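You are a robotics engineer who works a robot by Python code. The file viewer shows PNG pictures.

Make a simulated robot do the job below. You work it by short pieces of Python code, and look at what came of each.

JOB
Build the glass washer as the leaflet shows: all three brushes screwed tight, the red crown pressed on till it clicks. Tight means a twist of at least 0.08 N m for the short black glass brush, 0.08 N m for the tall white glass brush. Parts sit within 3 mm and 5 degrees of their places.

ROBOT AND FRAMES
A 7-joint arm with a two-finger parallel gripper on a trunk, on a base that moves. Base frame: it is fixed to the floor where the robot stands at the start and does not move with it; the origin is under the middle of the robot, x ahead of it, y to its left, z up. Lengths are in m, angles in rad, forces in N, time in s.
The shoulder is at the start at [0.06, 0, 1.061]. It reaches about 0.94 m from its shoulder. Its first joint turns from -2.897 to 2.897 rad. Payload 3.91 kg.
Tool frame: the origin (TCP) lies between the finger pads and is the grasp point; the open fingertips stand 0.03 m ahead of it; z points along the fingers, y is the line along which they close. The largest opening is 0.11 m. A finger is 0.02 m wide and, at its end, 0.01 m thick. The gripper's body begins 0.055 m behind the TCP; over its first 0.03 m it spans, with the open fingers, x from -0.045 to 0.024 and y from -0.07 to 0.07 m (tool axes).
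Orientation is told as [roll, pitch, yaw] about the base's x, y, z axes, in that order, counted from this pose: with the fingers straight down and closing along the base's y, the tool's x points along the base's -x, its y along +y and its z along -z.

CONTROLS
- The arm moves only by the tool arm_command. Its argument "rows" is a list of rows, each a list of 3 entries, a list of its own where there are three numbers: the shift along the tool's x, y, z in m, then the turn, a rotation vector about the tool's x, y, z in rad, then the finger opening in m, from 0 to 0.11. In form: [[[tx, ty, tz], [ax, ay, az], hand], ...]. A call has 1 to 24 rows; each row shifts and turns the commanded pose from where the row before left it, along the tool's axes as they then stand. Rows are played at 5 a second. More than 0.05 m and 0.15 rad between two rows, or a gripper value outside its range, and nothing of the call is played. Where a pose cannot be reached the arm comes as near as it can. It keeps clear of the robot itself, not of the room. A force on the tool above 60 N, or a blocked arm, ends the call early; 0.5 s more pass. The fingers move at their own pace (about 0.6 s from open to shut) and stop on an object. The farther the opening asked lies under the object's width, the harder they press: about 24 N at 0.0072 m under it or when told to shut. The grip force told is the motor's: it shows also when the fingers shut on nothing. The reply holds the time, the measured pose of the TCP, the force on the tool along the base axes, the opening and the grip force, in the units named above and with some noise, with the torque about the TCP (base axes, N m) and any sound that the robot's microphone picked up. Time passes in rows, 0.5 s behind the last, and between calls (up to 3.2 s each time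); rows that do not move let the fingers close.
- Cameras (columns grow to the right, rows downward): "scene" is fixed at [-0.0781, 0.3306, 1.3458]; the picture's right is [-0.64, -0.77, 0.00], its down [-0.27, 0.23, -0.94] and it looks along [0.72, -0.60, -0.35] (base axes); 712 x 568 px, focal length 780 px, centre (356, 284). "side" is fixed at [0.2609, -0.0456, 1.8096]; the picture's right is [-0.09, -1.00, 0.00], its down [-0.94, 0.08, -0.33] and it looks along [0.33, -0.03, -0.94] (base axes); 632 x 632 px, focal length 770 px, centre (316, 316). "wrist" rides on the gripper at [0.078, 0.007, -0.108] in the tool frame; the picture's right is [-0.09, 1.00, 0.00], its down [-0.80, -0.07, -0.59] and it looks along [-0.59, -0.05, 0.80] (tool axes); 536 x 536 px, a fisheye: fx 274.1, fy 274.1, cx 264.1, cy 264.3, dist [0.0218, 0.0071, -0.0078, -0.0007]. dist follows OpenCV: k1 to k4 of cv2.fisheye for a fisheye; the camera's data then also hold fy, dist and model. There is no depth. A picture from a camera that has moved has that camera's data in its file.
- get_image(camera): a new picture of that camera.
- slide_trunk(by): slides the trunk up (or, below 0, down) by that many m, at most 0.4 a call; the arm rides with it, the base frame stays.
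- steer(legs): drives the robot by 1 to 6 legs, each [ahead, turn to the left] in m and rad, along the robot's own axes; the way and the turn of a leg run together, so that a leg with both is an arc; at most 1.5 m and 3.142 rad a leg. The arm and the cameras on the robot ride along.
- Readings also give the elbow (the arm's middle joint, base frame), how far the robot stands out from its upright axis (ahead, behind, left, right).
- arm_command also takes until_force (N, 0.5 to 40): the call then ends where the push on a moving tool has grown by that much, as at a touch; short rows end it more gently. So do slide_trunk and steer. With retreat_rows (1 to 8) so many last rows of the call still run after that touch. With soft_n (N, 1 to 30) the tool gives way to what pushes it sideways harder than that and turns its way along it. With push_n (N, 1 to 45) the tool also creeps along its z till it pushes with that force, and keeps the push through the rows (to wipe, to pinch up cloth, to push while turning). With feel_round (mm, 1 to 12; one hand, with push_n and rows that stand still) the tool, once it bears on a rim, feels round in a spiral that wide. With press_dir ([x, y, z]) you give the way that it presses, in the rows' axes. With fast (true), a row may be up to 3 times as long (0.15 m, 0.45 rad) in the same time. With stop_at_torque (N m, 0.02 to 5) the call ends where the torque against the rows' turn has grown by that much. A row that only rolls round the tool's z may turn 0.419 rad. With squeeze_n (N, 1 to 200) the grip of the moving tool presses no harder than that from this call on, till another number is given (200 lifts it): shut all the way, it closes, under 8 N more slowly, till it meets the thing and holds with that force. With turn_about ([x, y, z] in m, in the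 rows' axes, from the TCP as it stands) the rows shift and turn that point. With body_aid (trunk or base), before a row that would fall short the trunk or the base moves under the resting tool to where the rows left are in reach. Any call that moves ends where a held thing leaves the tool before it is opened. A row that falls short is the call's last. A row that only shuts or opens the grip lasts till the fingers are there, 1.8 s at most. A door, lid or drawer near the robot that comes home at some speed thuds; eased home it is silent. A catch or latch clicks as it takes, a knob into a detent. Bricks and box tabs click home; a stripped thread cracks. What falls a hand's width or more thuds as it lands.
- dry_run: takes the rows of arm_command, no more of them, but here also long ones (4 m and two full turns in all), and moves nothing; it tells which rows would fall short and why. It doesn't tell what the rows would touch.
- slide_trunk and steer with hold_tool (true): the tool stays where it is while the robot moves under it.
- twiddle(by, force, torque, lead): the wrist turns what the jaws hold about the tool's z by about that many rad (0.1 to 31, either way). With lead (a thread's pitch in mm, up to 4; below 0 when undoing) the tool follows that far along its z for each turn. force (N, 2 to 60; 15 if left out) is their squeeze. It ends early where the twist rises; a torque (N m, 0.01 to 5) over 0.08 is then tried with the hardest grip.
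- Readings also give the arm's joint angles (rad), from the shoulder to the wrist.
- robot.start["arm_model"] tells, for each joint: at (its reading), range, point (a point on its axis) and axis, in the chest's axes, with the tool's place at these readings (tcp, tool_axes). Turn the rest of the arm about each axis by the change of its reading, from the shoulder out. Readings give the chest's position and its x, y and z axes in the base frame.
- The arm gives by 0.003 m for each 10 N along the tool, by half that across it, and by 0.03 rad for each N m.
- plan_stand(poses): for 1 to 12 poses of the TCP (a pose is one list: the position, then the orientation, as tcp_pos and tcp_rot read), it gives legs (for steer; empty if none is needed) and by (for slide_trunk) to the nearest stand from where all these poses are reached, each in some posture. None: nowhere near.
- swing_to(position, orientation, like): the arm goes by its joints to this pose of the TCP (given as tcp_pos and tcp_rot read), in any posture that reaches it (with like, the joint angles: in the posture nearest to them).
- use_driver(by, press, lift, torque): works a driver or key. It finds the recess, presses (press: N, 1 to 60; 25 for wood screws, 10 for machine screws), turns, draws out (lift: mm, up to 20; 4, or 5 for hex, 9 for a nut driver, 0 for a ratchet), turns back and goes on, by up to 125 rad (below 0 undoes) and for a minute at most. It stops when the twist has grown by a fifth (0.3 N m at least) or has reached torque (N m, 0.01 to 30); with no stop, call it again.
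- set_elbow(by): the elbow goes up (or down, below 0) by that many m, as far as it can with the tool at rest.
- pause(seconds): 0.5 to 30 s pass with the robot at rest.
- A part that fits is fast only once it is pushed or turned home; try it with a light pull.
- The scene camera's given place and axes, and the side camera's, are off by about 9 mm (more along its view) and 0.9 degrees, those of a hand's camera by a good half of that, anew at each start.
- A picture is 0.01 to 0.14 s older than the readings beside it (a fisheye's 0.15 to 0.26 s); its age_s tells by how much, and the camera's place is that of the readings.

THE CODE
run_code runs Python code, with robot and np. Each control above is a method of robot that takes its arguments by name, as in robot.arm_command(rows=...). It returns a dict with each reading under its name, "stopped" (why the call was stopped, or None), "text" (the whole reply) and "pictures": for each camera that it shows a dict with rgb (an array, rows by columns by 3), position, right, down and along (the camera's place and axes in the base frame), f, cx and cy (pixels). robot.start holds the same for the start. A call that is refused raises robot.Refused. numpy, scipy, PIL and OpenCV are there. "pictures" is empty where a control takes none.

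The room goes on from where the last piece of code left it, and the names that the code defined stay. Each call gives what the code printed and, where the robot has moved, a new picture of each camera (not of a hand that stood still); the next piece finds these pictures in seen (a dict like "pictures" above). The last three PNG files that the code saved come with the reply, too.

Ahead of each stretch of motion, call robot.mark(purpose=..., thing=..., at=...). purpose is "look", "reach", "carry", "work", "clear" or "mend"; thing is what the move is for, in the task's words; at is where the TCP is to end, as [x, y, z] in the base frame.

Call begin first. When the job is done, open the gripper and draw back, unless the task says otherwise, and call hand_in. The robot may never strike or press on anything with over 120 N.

Request:
begin()

```text
The code runs in /workdir/runs/start0.
t: 0.0
tcp_pos: [0.3326, -0.241, 1.1662]
tcp_rot: [0.002, 0.0, 0.0]
contact_force: [0.7, 0.1, -0.3]
moment: [0.0, -0.02, 0.01]
width: 0.1099
gripper_force: 0.1
joint angles: [-0.265, -0.082, -0.937, 1.927, -0.07, 1.265, -0.648]
elbow: [0.0608, -0.0329, 1.4415]
trunk travel left (down, up): [-0.506, 0.104]
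robot x, y, heading: [-0.0007, 0.0014, 0.002]
stands out: [0.387, 0.25, 0.258, 0.312]
chest position: [-0.0015, 0.0, 1.0603]
chest axes: [[1.0, 0.0, 0.0], [0.0, 1.0, 0.0], [0.0, 0.0, 1.0]]
at 0 s; pictures: scene, wrist, side
```

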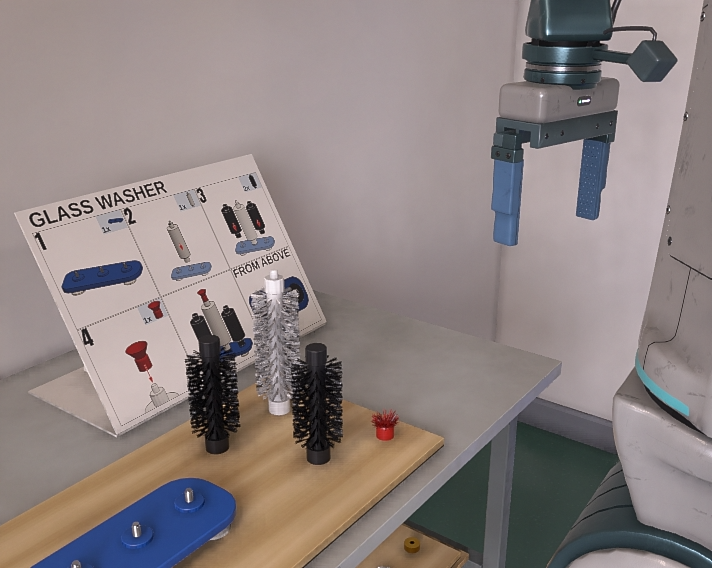

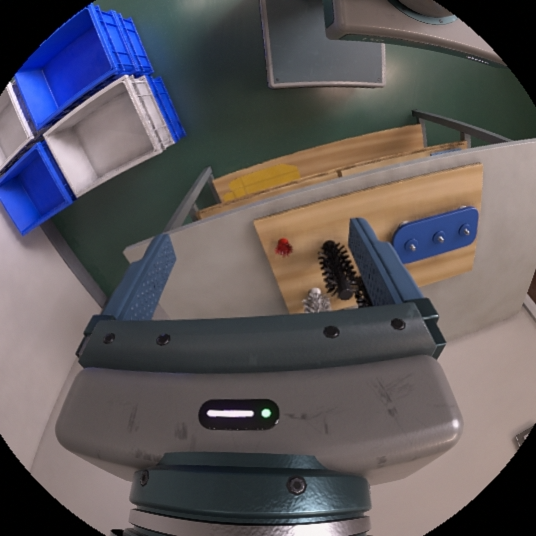

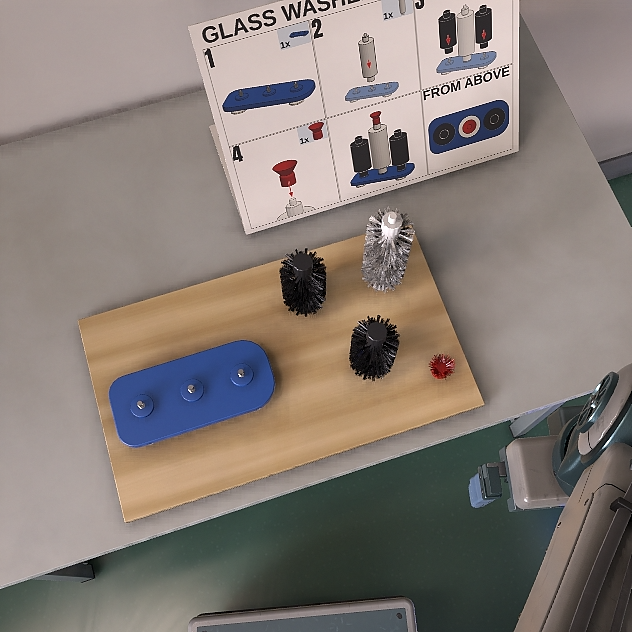

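```python
from PIL import Image
import cv2, json
S=robot.start
print(S.keys())
for k,p in S['pictures'].items():
    print(k,{a:(b if a!='rgb' else b.shape) for a,b in p.items()})
print(S['arm_model'])
def crop(p,box,sc,name):
    im=Image.fromarray(p['rgb'].astype(np.uint8)).crop(box)
    im=im.resize((im.width*sc,im.height*sc),Image.BICUBIC); im.save(name)
P=S['pictures']
crop(P['side'],(180,0,530,240),4,'a.png')
crop(P['scene'],(0,140,350,450),4,'b.png')
crop(P['scene'],(160,250,440,490),5,'c.png')
```

```text
dict_keys(['stopped', 'text', 't', 'tcp_pos', 'tcp_rot', 'contact_force', 'moment', 'width', 'gripper_force', 'joint angles', 'elbow', 'trunk travel left (down, up)', 'robot x, y, heading', 'stands out', 'chest position', 'chest axes', 'pictures', 'arm_model'])
scene {'position': array([-0.0781,  0.3306,  1.3458]), 'right': array([-0.6377, -0.7702,  0.    ]), 'down': array([-0.2725,  0.2256, -0.9353]), 'along': array([ 0.7205, -0.5965, -0.3537]), 'f': 780.3, 'cx': 356.0, 'cy': 284.0, 'age_s': 0.066, 'rgb': (568, 712, 3)}
wrist {'position': array([ 0.2547, -0.2352,  1.2748]), 'right': array([ 0.0895,  0.996 , -0.0017]), 'down': array([ 0.8016, -0.0709,  0.5936]), 'along': array([ 0.5911, -0.0544, -0.8048]), 'f': 274.1, 'cx': 264.1, 'cy': 264.3, 'fy': 274.1, 'dist': array([ 0.0218,  0.0071, -0.0078, -0.0007]), 'model': 'fisheye', 'age_s': 0.226, 'rgb': (536, 536, 3)}
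side {'position': array([ 0.2609, -0.0456,  1.8096]), 'right': array([-0.0893, -0.996 ,  0.    ]), 'down': array([-0.9388,  0.0842, -0.3339]), 'along': array([ 0.3326, -0.0298, -0.9426]), 'f': 769.5, 'cx': 316.0, 'cy': 316.0, 'age_s': 0.08, 'rgb': (632, 632, 3)}
{'at': [-0.26599, -0.08186, -0.93689, 1.92615, -0.06929, 1.26484, -0.64804], 'range': [[-2.86234, 2.86234], [-1.46608, 2.05949], [-2.56563, 2.56563], [0.03491, 2.56563], [-2.86234, 2.86234], [-2.00713, 2.00713], [-3.00197, 3.00197]], 'point': [[0.06, 0.0, -0.1599], [0.06, 0.0, 0.0001], [0.051, -0.0025, 0.1137], [0.0596, -0.0317, 0.3806], [0.1521, -0.1051, 0.3828], [0.333, -0.2422, 0.3111], [0.333, -0.2422, 0.2411]], 'axis': [[0.0, 0.0, -1.0], [-0.2628, 0.9649, 0.0], [-0.0789, -0.0215, 0.9967], [0.6191, 0.7825, 0.0659], [0.76, -0.5759, -0.3013], [0.604, 0.797, -0.0001], [-0.0001, 0.0, -1.0]], 'slides': [False, False, False, False, False, False, False], 'tcp': [0.333, -0.2422, 0.1061], 'tool_axes': [[-1.0, 0.0005, 0.0001], [0.0005, 1.0, 0.0], [-0.0001, 0.0, -1.0]]}
at 0 s; pictures: a.png, b.png, c.png
```

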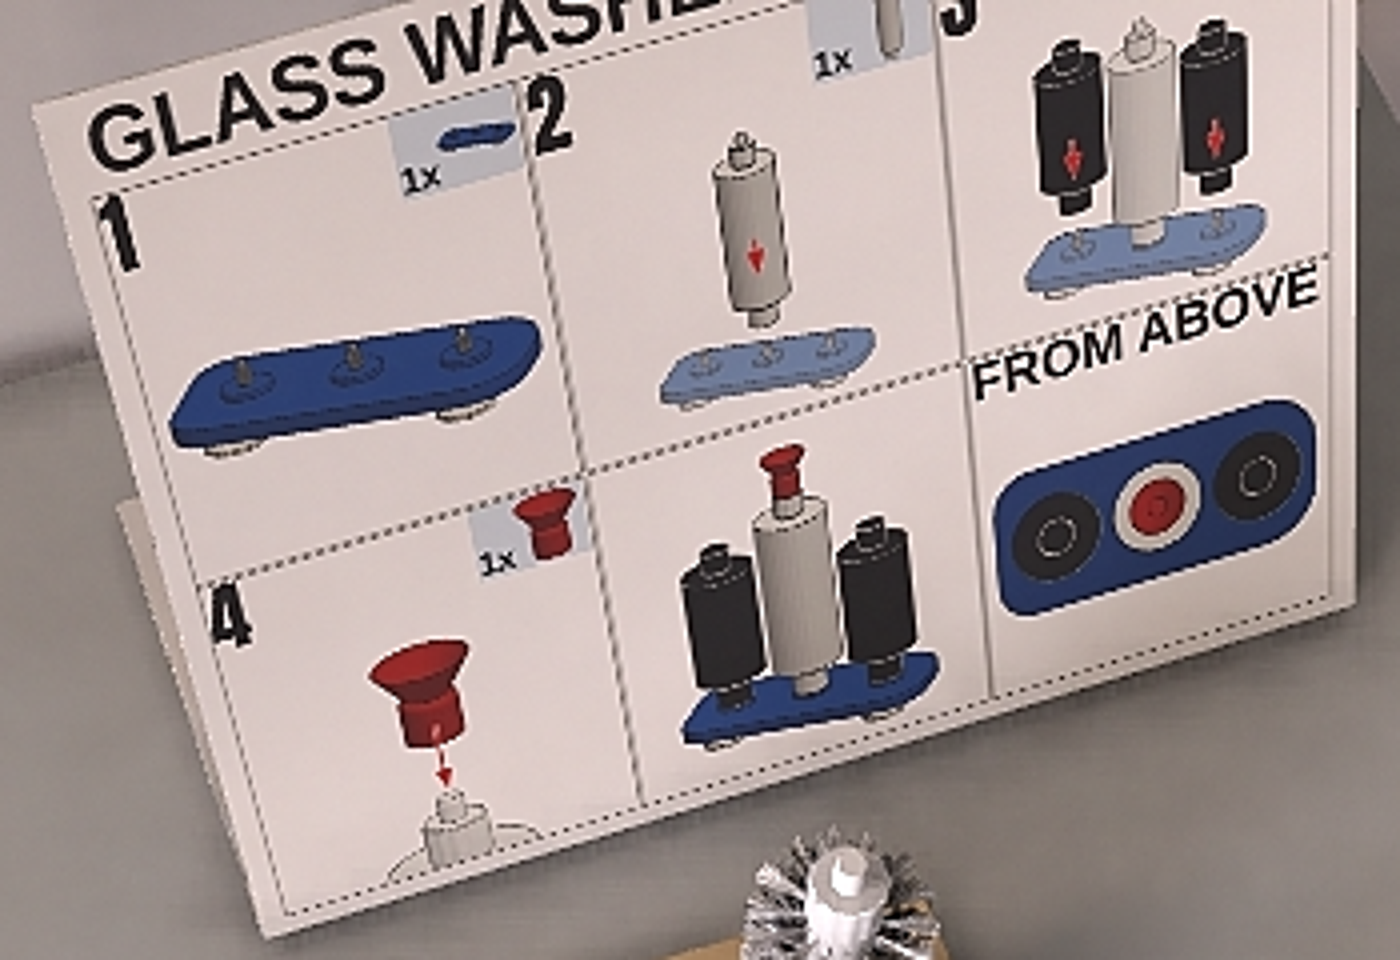

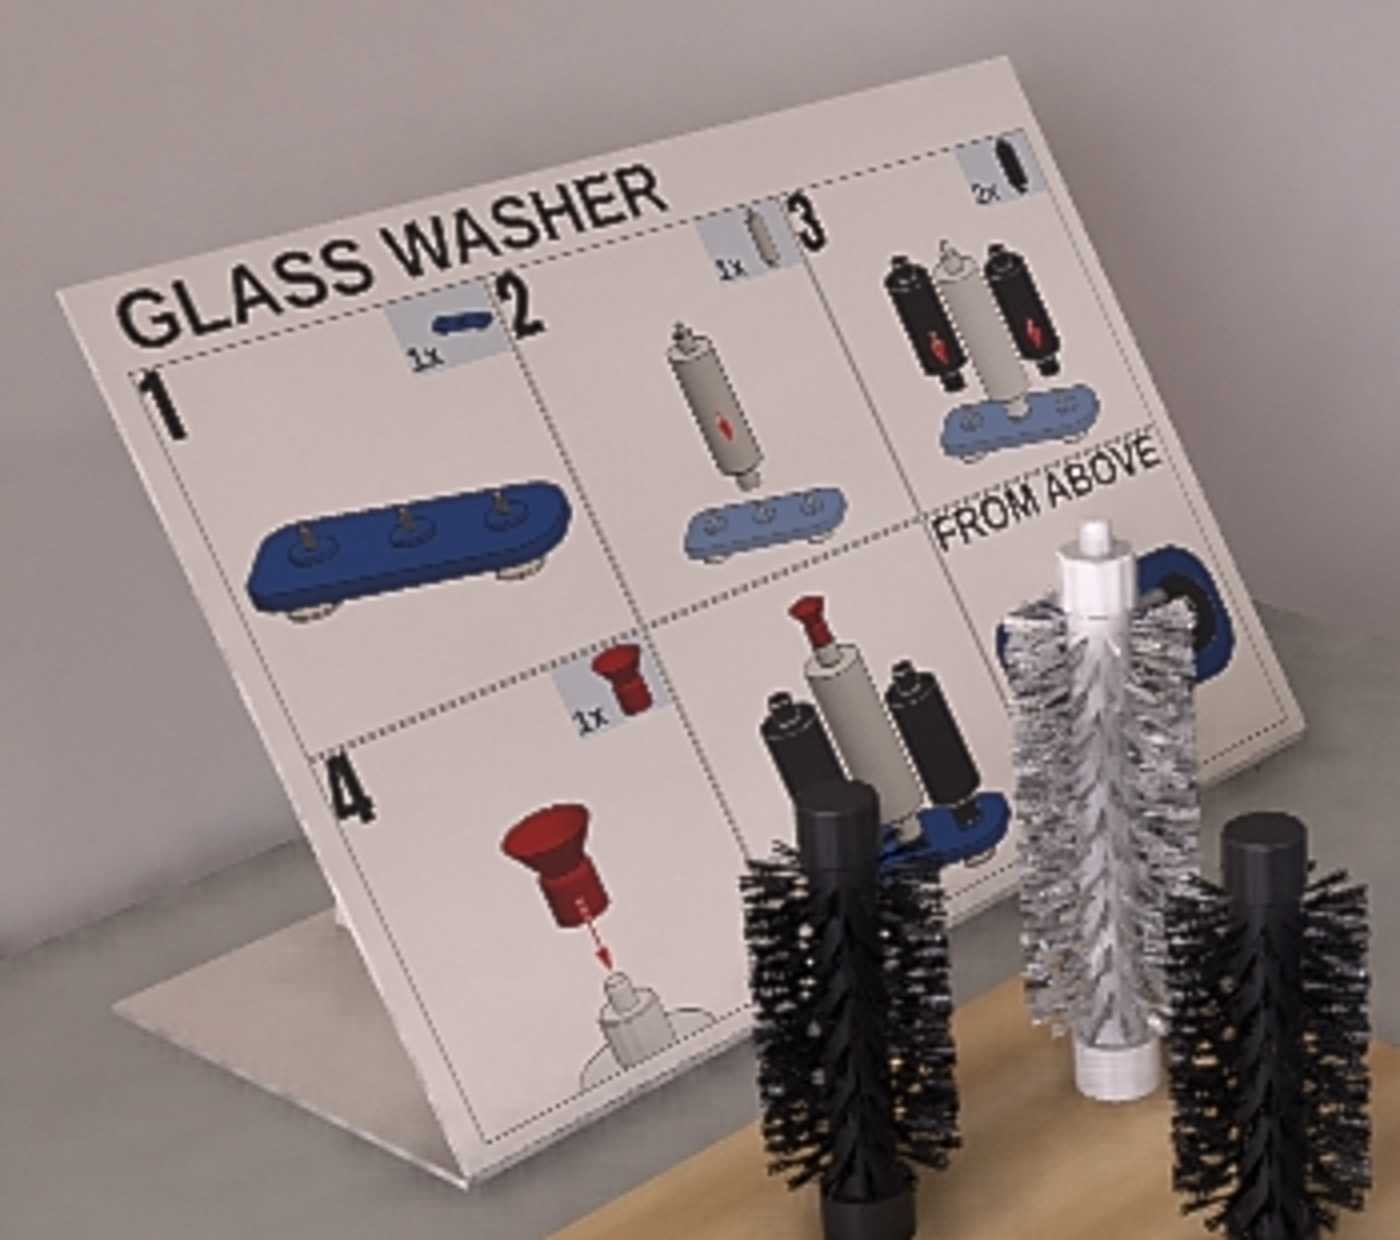

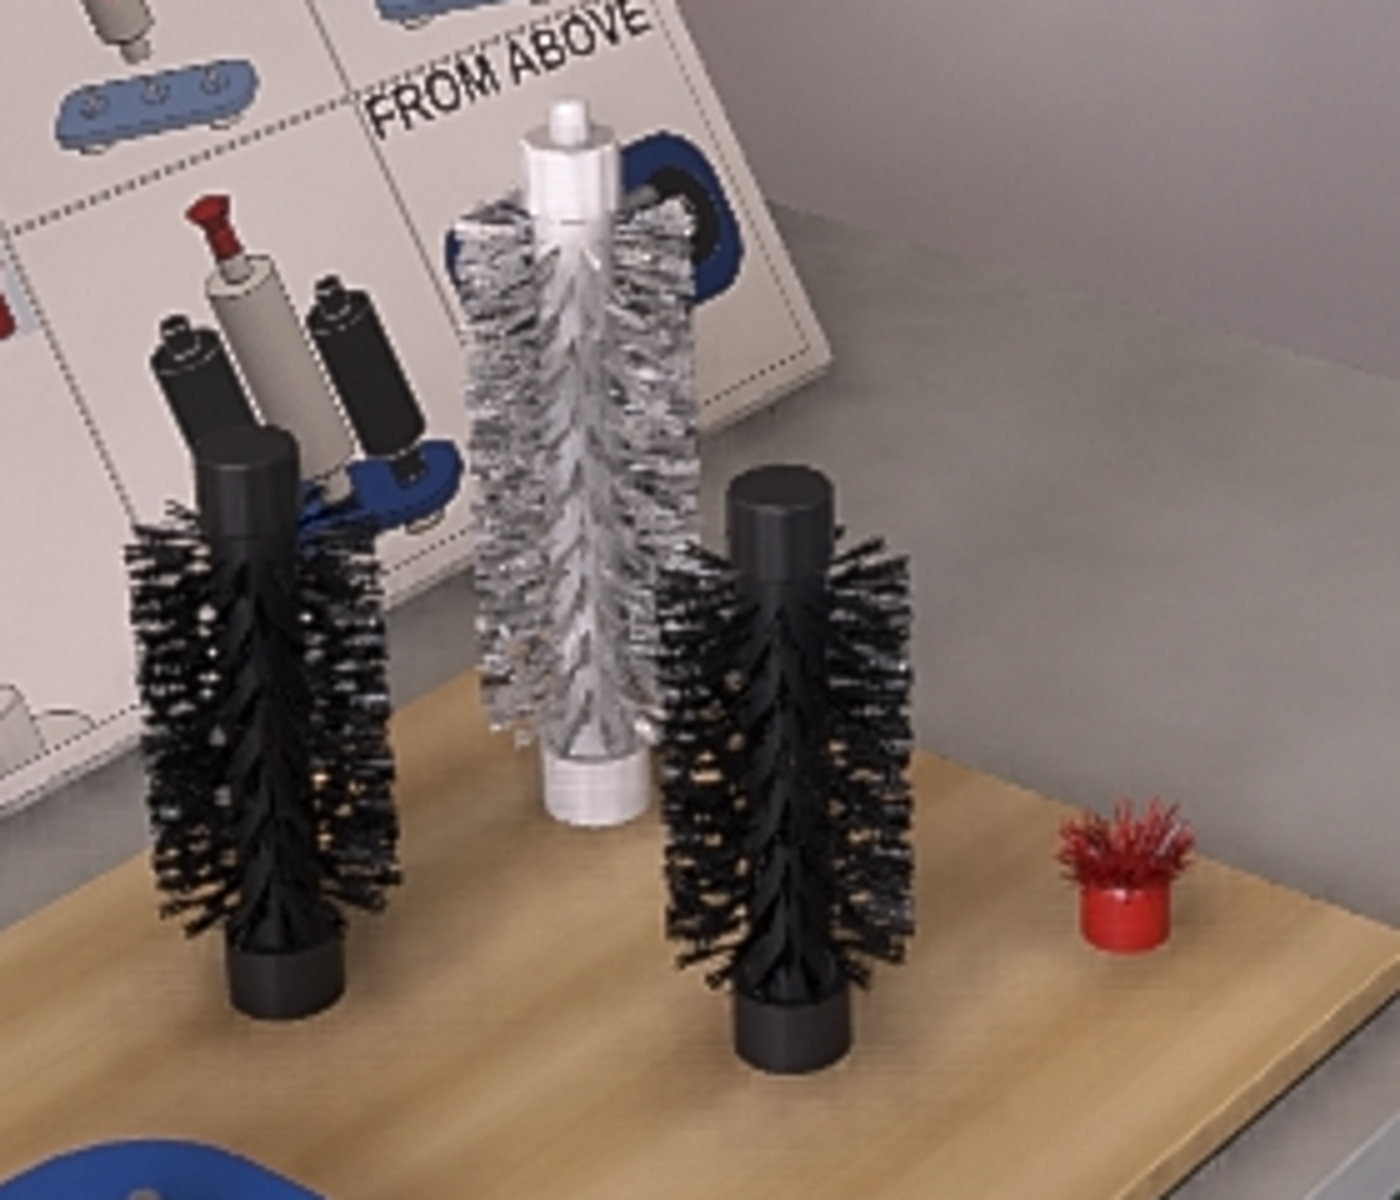

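```python
def avg(cam,n=8):
    ps=[robot.get_image(camera=cam) for i in range(n)]
    ps=[p['pictures'][cam] for p in ps]
    p=dict(ps[-1]); p['rgb']=np.mean([q['rgb'].astype(float) for q in ps],0)
    return p
A={c:avg(c) for c in ['scene','side','wrist']}
from PIL import ImageDraw
def crop(p,box,sc,name,grid=10,gamma=1.0,pts=None):
    a=(255*(np.clip(p['rgb'],0,255)/255.)**gamma).astype(np.uint8)
    im=Image.fromarray(a).crop(box)
    im=im.resize((im.width*sc,im.height*sc),Image.BICUBIC)
    d=ImageDraw.Draw(im)
    if grid:
        for x in range(-(-box[0]//grid)*grid,box[2],grid):
            X=(x-box[0])*sc; d.line([(X,0),(X,8)],fill=(255,255,0)); d.text((X+2,8),str(x),fill=(255,255,0))
        for y in range(-(-box[1]//grid)*grid,box[3],grid):
            Y=(y-box[1])*sc; d.line([(0,Y),(8,Y)],fill=(255,255,0)); d.text((10,Y-4),str(y),fill=(255,255,0))
    if pts is not None:
        for (u,v) in pts:
            X=(u-box[0])*sc;Y=(v-box[1])*sc
            d.ellipse([X-1,Y-1,X+1,Y+1],fill=(0,255,0))
    im.save(name)
crop(A['side'],(100,320,290,460),7,'a.png')
crop(A['side'],(270,195,470,395),6,'b.png',gamma=0.7)
crop(A['scene'],(20,460,250,568),6,'c.png')
for c in A: print(A[c]['position'],A[c]['along'])
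```

```text
[-0.0781  0.3306  1.3458] [ 0.7205 -0.5965 -0.3537]
[ 0.2609 -0.0456  1.8096] [ 0.3326 -0.0298 -0.9426]
[ 0.2547 -0.2352  1.2748] [ 0.5911 -0.0544 -0.8048]
at 0 s; pictures: a.png, b.png, c.png
```

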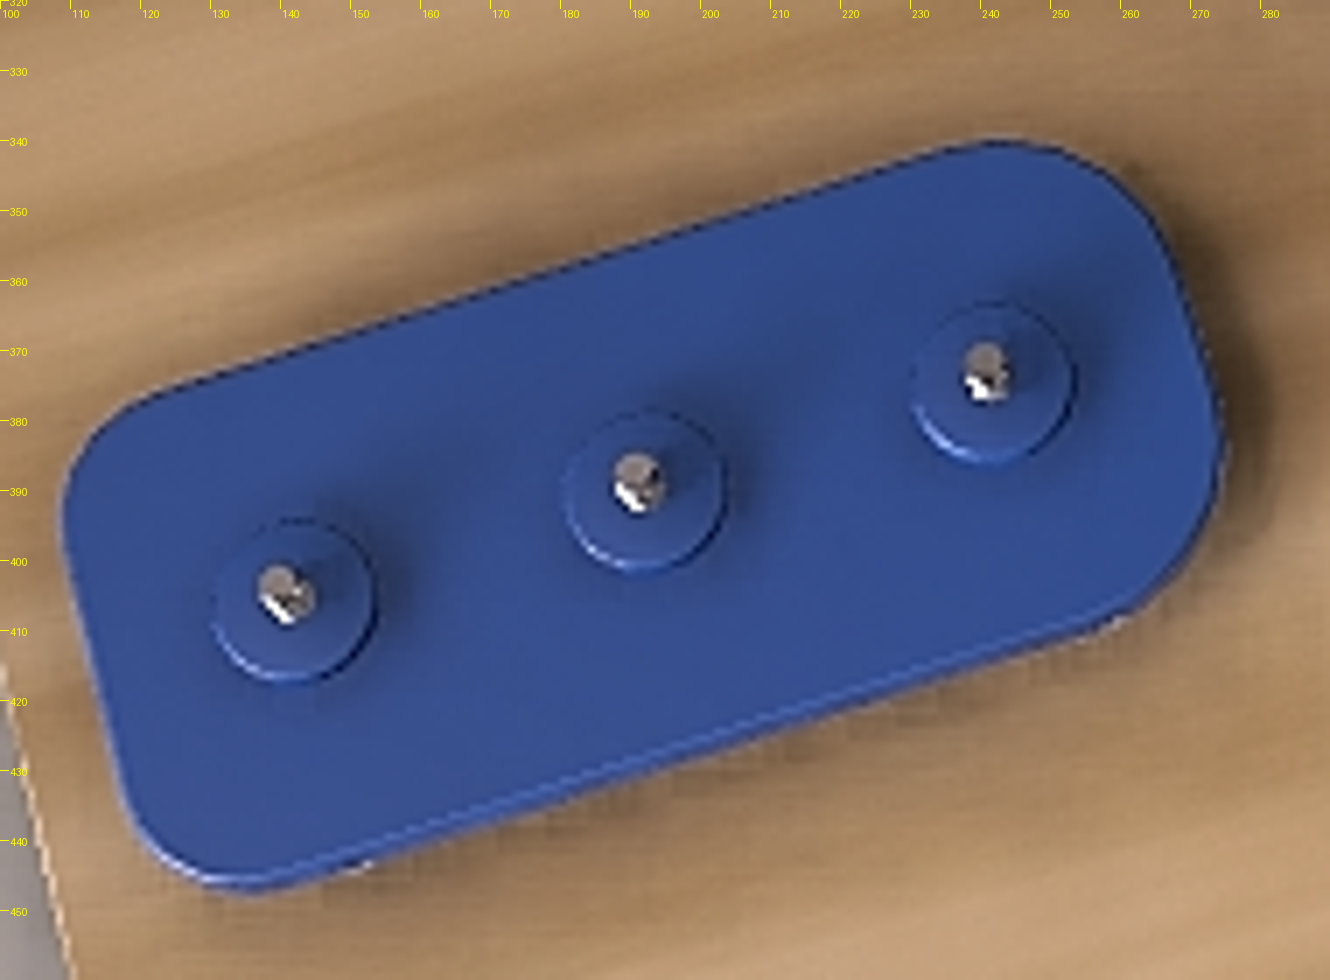

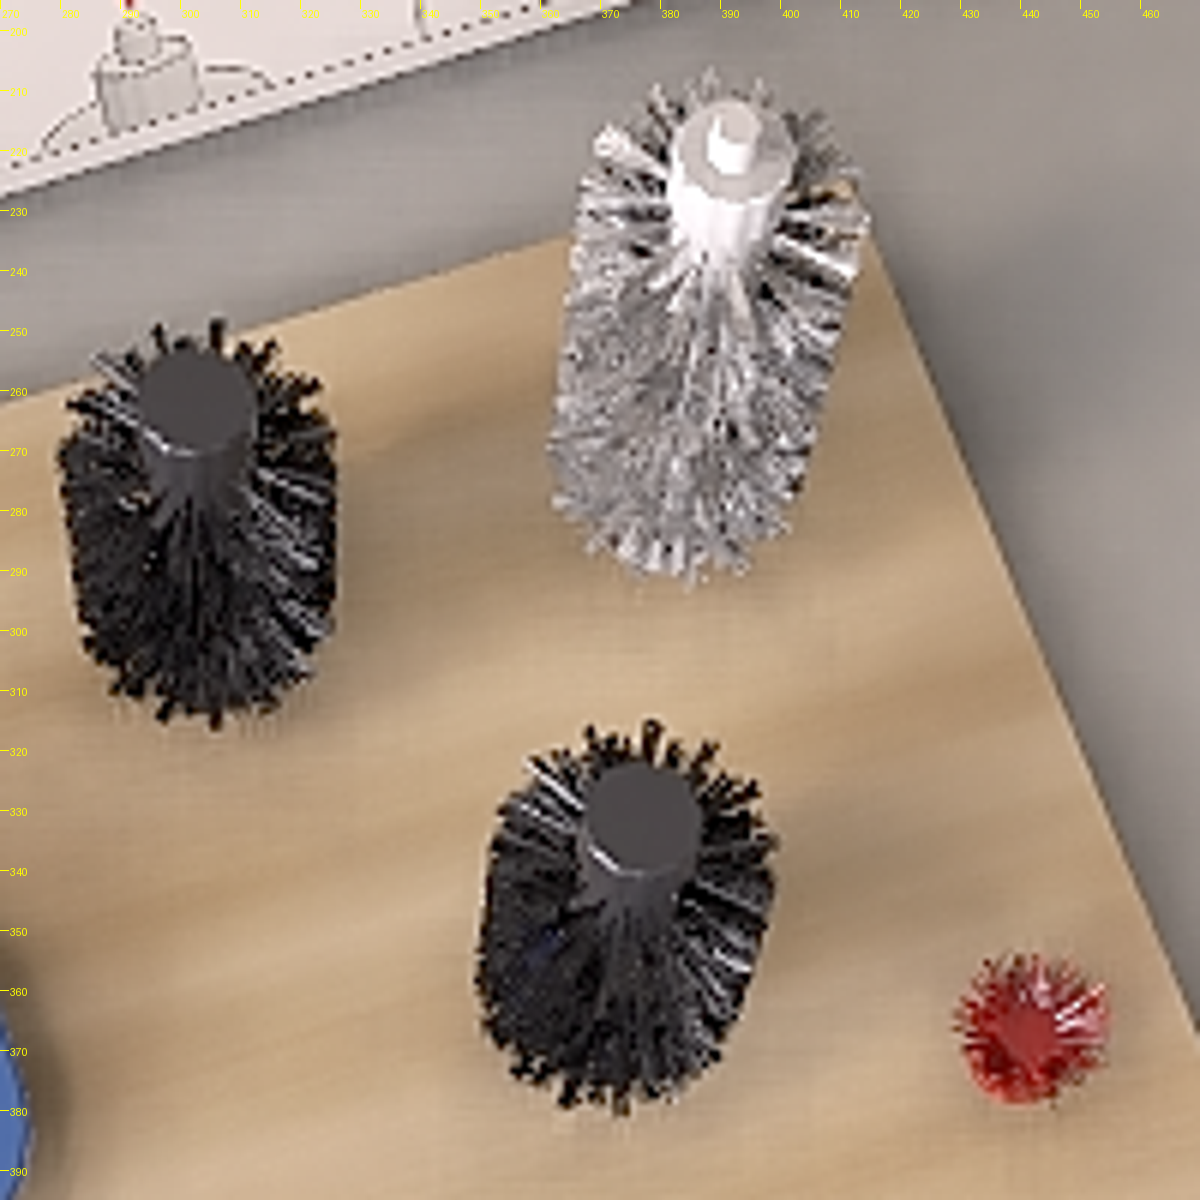

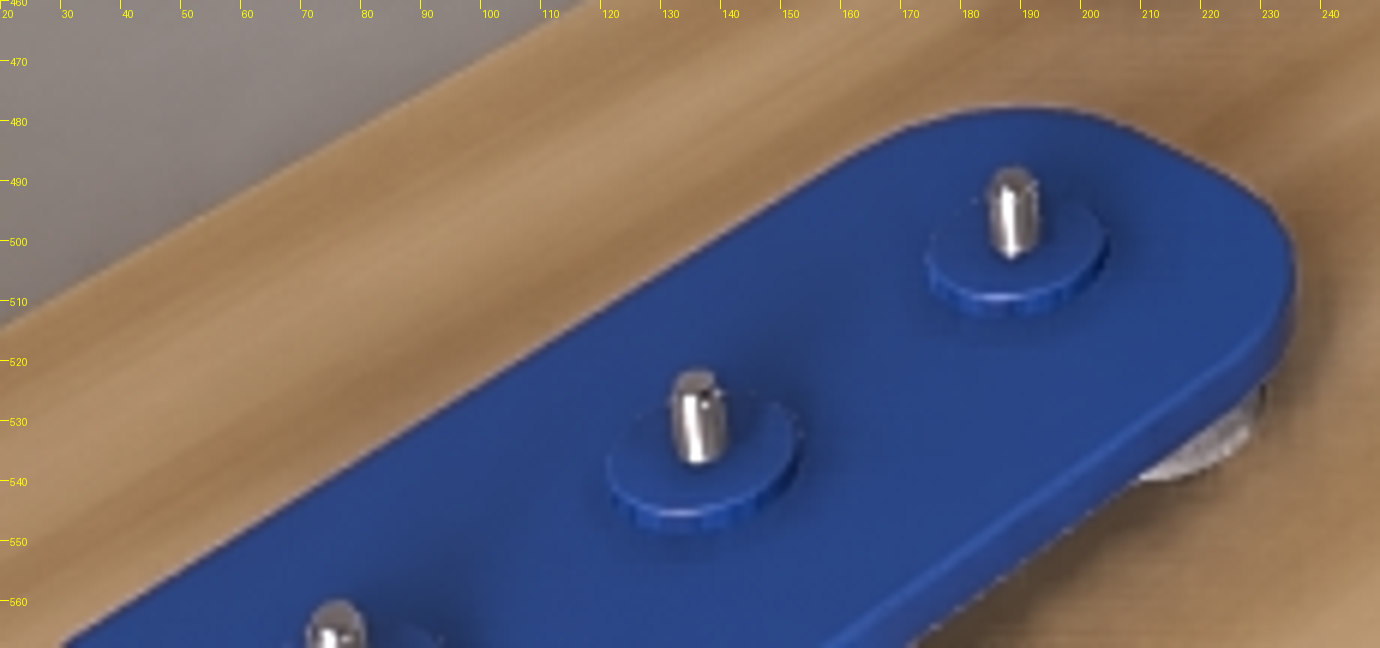

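```python
crop(A['wrist'],(240,150,500,330),5,'a.png',gamma=0.8)
crop(A['scene'],(470,70,630,260),6,'b.png',gamma=0.8)
crop(A['side'],(450,380,580,530),8,'c.png',gamma=0.8)
```

```text
at 0 s; pictures: a.png, b.png, c.png
```

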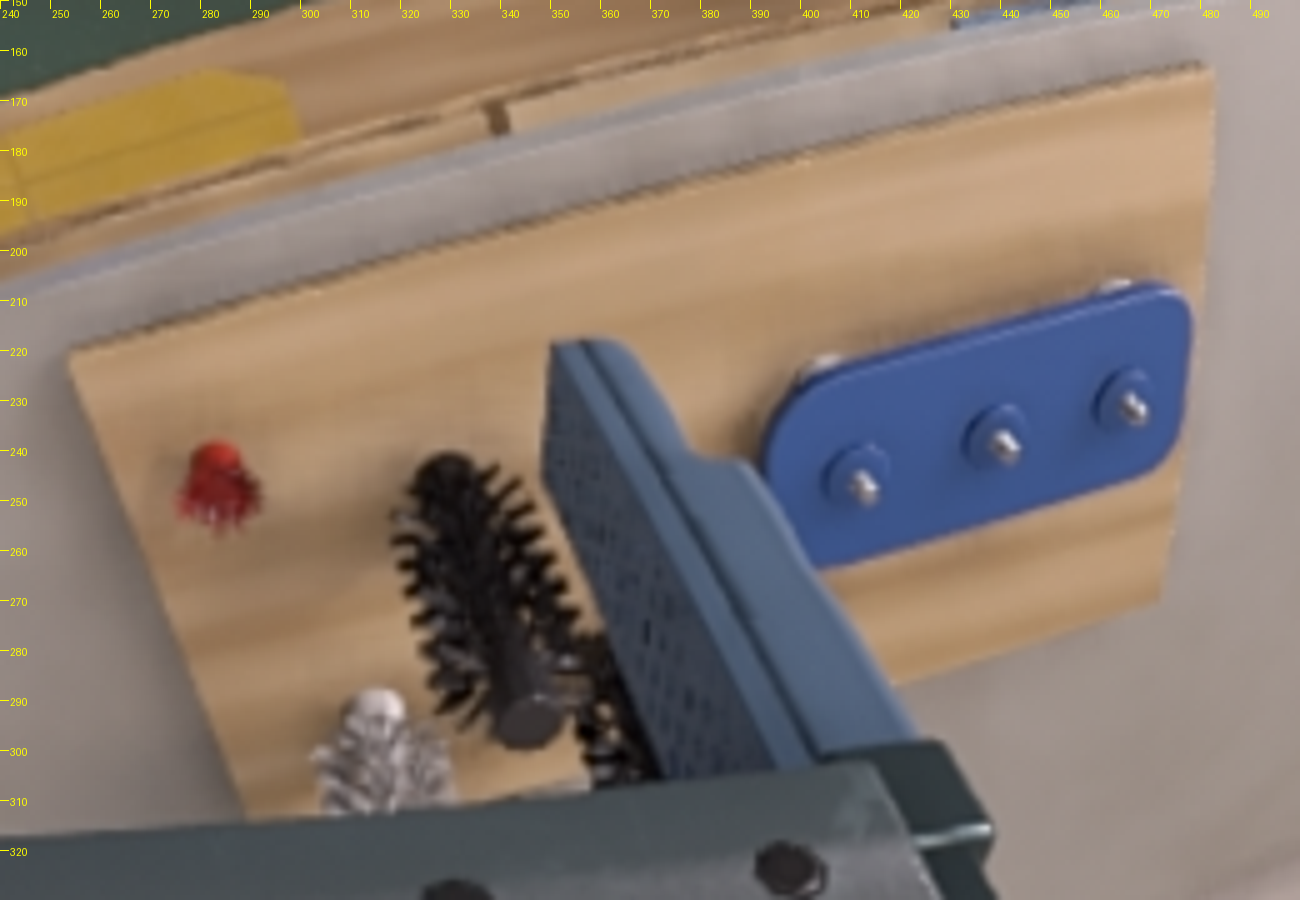

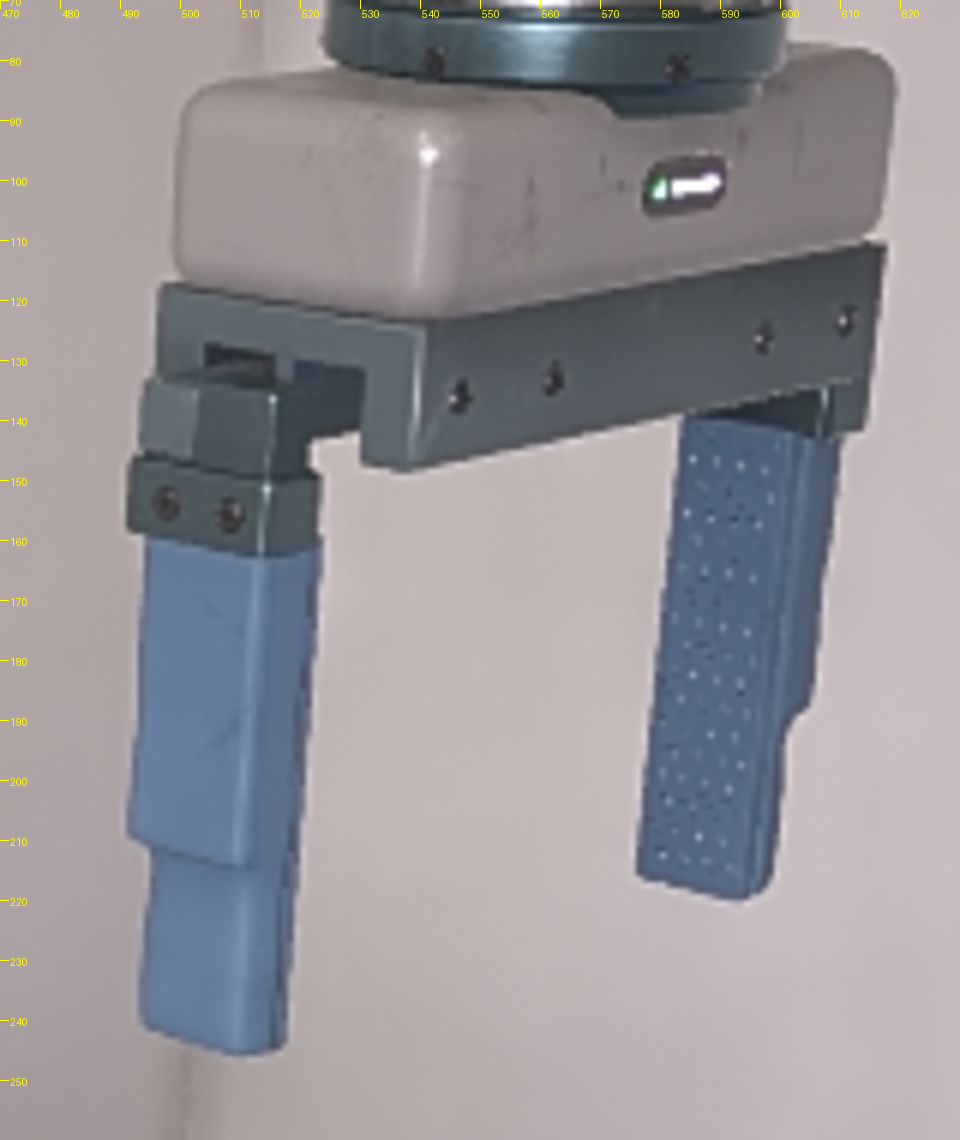

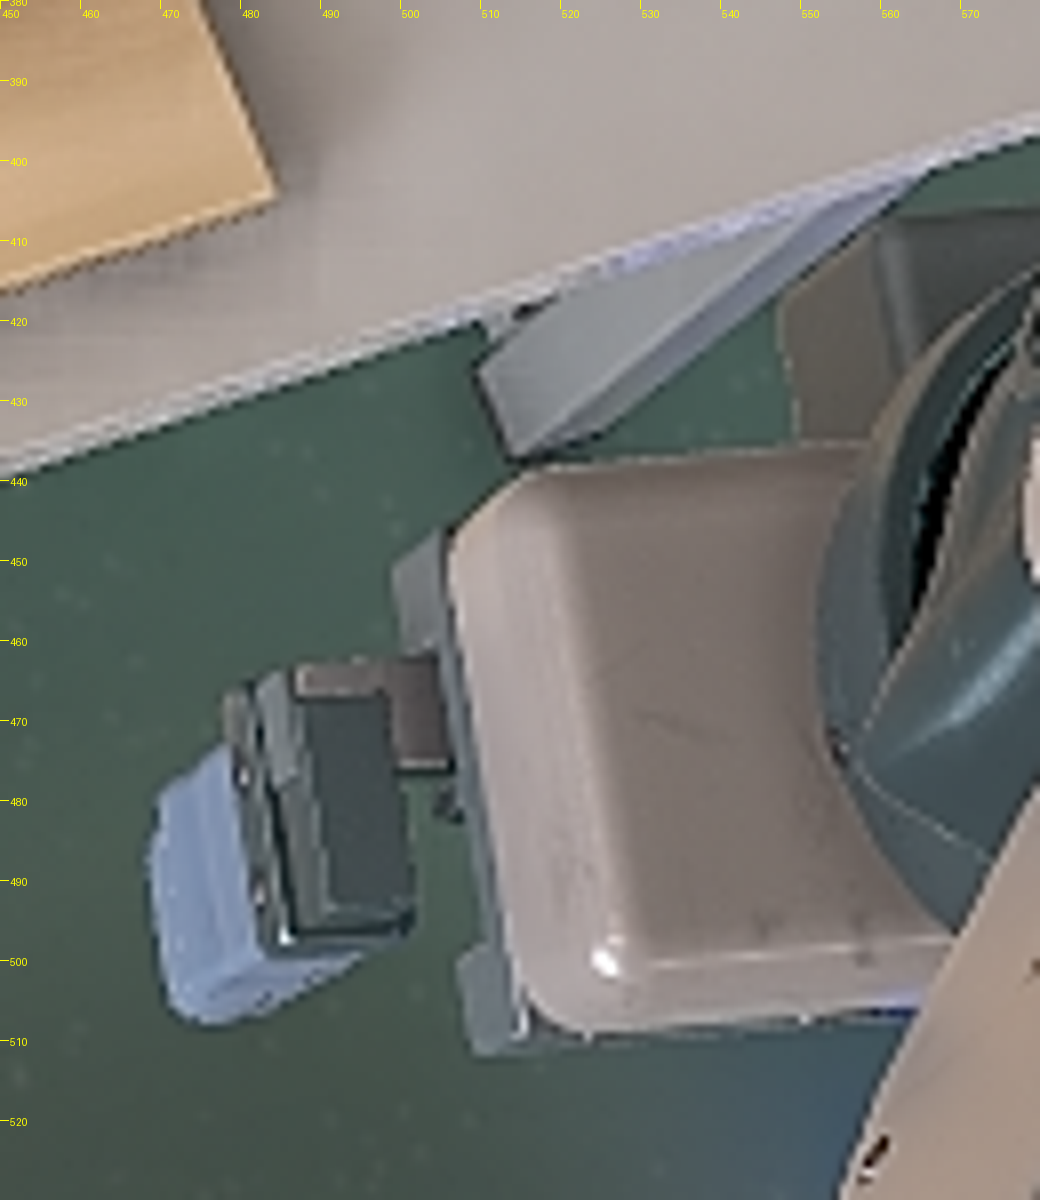

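```python
from scipy.spatial.transform import Rotation as Rot
from scipy.optimize import least_squares
R0=np.diag([-1.,1,-1])
def Rt(rpy): return Rot.from_euler('xyz',rpy).as_matrix()@R0
def camR(p): return np.array([p['right'],p['down'],p['along']]).T
def ortho(M):
    u,s,v=np.linalg.svd(M); return u@v
T0=(np.array(S['tcp_pos']),Rt(S['tcp_rot']))
pw=A['wrist']
Wp=T0[1].T@(pw['position']-T0[0]); WR=ortho(T0[1].T@camR(pw))
print(Wp,WR.T)
NOM={'scene':(A['scene']['position'],ortho(camR(A['scene']))),'side':(A['side']['position'],ortho(camR(A['side']))),'wrist':(Wp,WR)}
CAL={c:np.zeros(6) for c in NOM}
def campose(c,T=None,cal=None):
    d=(cal or CAL)[c]; p,R=NOM[c]
    p2=p+R@d[:3]; R2=R@Rot.from_rotvec(d[3:]).as_matrix()
    if c=='wrist': return T[0]+T[1]@p2, T[1]@R2
    return p2,R2
def proj(c,X,T=None,cal=None):
    p,R=campose(c,T,cal); q=(np.atleast_2d(X)-p)@R; a=A[c]
    if c=='wrist':
        r=np.hypot(q[:,0],q[:,1]); th=np.arctan2(r,q[:,2]); k=a['dist']
        td=th*(1+k[0]*th**2+k[1]*th**4+k[2]*th**6+k[3]*th**8)
        o=np.c_[a['cx']+.5+a['f']*td*q[:,0]/r,a['cy']+.5+a['f']*td*q[:,1]/r]
    else: o=np.c_[a['cx']+a['f']*q[:,0]/q[:,2],a['cy']+a['f']*q[:,1]/q[:,2]]
    return o[0] if np.ndim(X)==1 else o
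def ray(c,uv,T=None):
    p,R=campose(c,T); a=A[c]
    if c=='wrist':
        x=(uv[0]-a['cx']-.5)/a['f'];y=(uv[1]-a['cy']-.5)/a['f'];td=np.hypot(x,y);th=td;k=a['dist']
        for i in range(20): th=td/(1+k[0]*th**2+k[1]*th**4+k[2]*th**6+k[3]*th**8)
        d=np.array([np.sin(th)*x/td,np.sin(th)*y/td,np.cos(th)])
    else:
        d=np.array([(uv[0]-a['cx'])/a['f'],(uv[1]-a['cy'])/a['f'],1]);d/=np.linalg.norm(d)
    return p,R@d
def atz(c,uv,z,T=None):
    p,d=ray(c,uv,T); return p+d*(z-p[2])/d[2]
def tri(rs):
    M=sum(np.eye(3)-np.outer(d,d) for p,d in rs); b=sum((np.eye(3)-np.outer(d,d))@p for p,d in rs)
    return np.linalg.solve(M,b)
np.set_printoptions(precision=4,suppress=True,linewidth=150)
def fingerpts(w):
    return np.array([[sx*.01,sy*(w/2+t),z] for sx in(-1,1) for sy in(-1,1) for t,z in[(0,.03),(.01,.03),(0,0),(0,-.03)]])
fp=T0[0]+fingerpts(.11)@T0[1].T
crop(A['scene'],(470,70,630,260),6,'b.png',gamma=0.8,pts=proj('scene',fp))
crop(A['wrist'],(70,190,460,380),4,'a.png',gamma=0.8,pts=proj('wrist',fp,T0),grid=20)
def multi(items,name,r=12,sc=12,gamma=0.8,cols=5):
    ims=[]
    for p,(u,v) in items:
        u=int(round(u));v=int(round(v))
        crop(p,(u-r,v-r,u+r,v+r),sc,'/tmp/t.png',grid=5,gamma=gamma); ims.append(Image.open('/tmp/t.png').copy())
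    w=2*r*sc; o=Image.new('RGB',(w*cols,w*(-(-len(ims)//cols))))
    for i,m in enumerate(ims): o.paste(m,(w*(i%cols),w*(i//cols)))
    o.save(name)
multi([(A['side'],x) for x in[(79,321),(126,521),(484,404),(188,26),(246,233),(519,150),(209,125),(415,228)]]+[(A['scene'],x) for x in[(443,437),(14,213),(116,435),(326,322),(28,391),(252,154),(561,362)]],'c.png')
```

```text
[ 0.0779      0.00601719 -0.10858818] [[-0.08942516  0.99598671  0.00369099]
 [-0.80162841 -0.0697743  -0.59373684]
 [-0.59109647 -0.05605381  0.80465082]]
at 0 s; pictures: a.png, t.png, c.png
```

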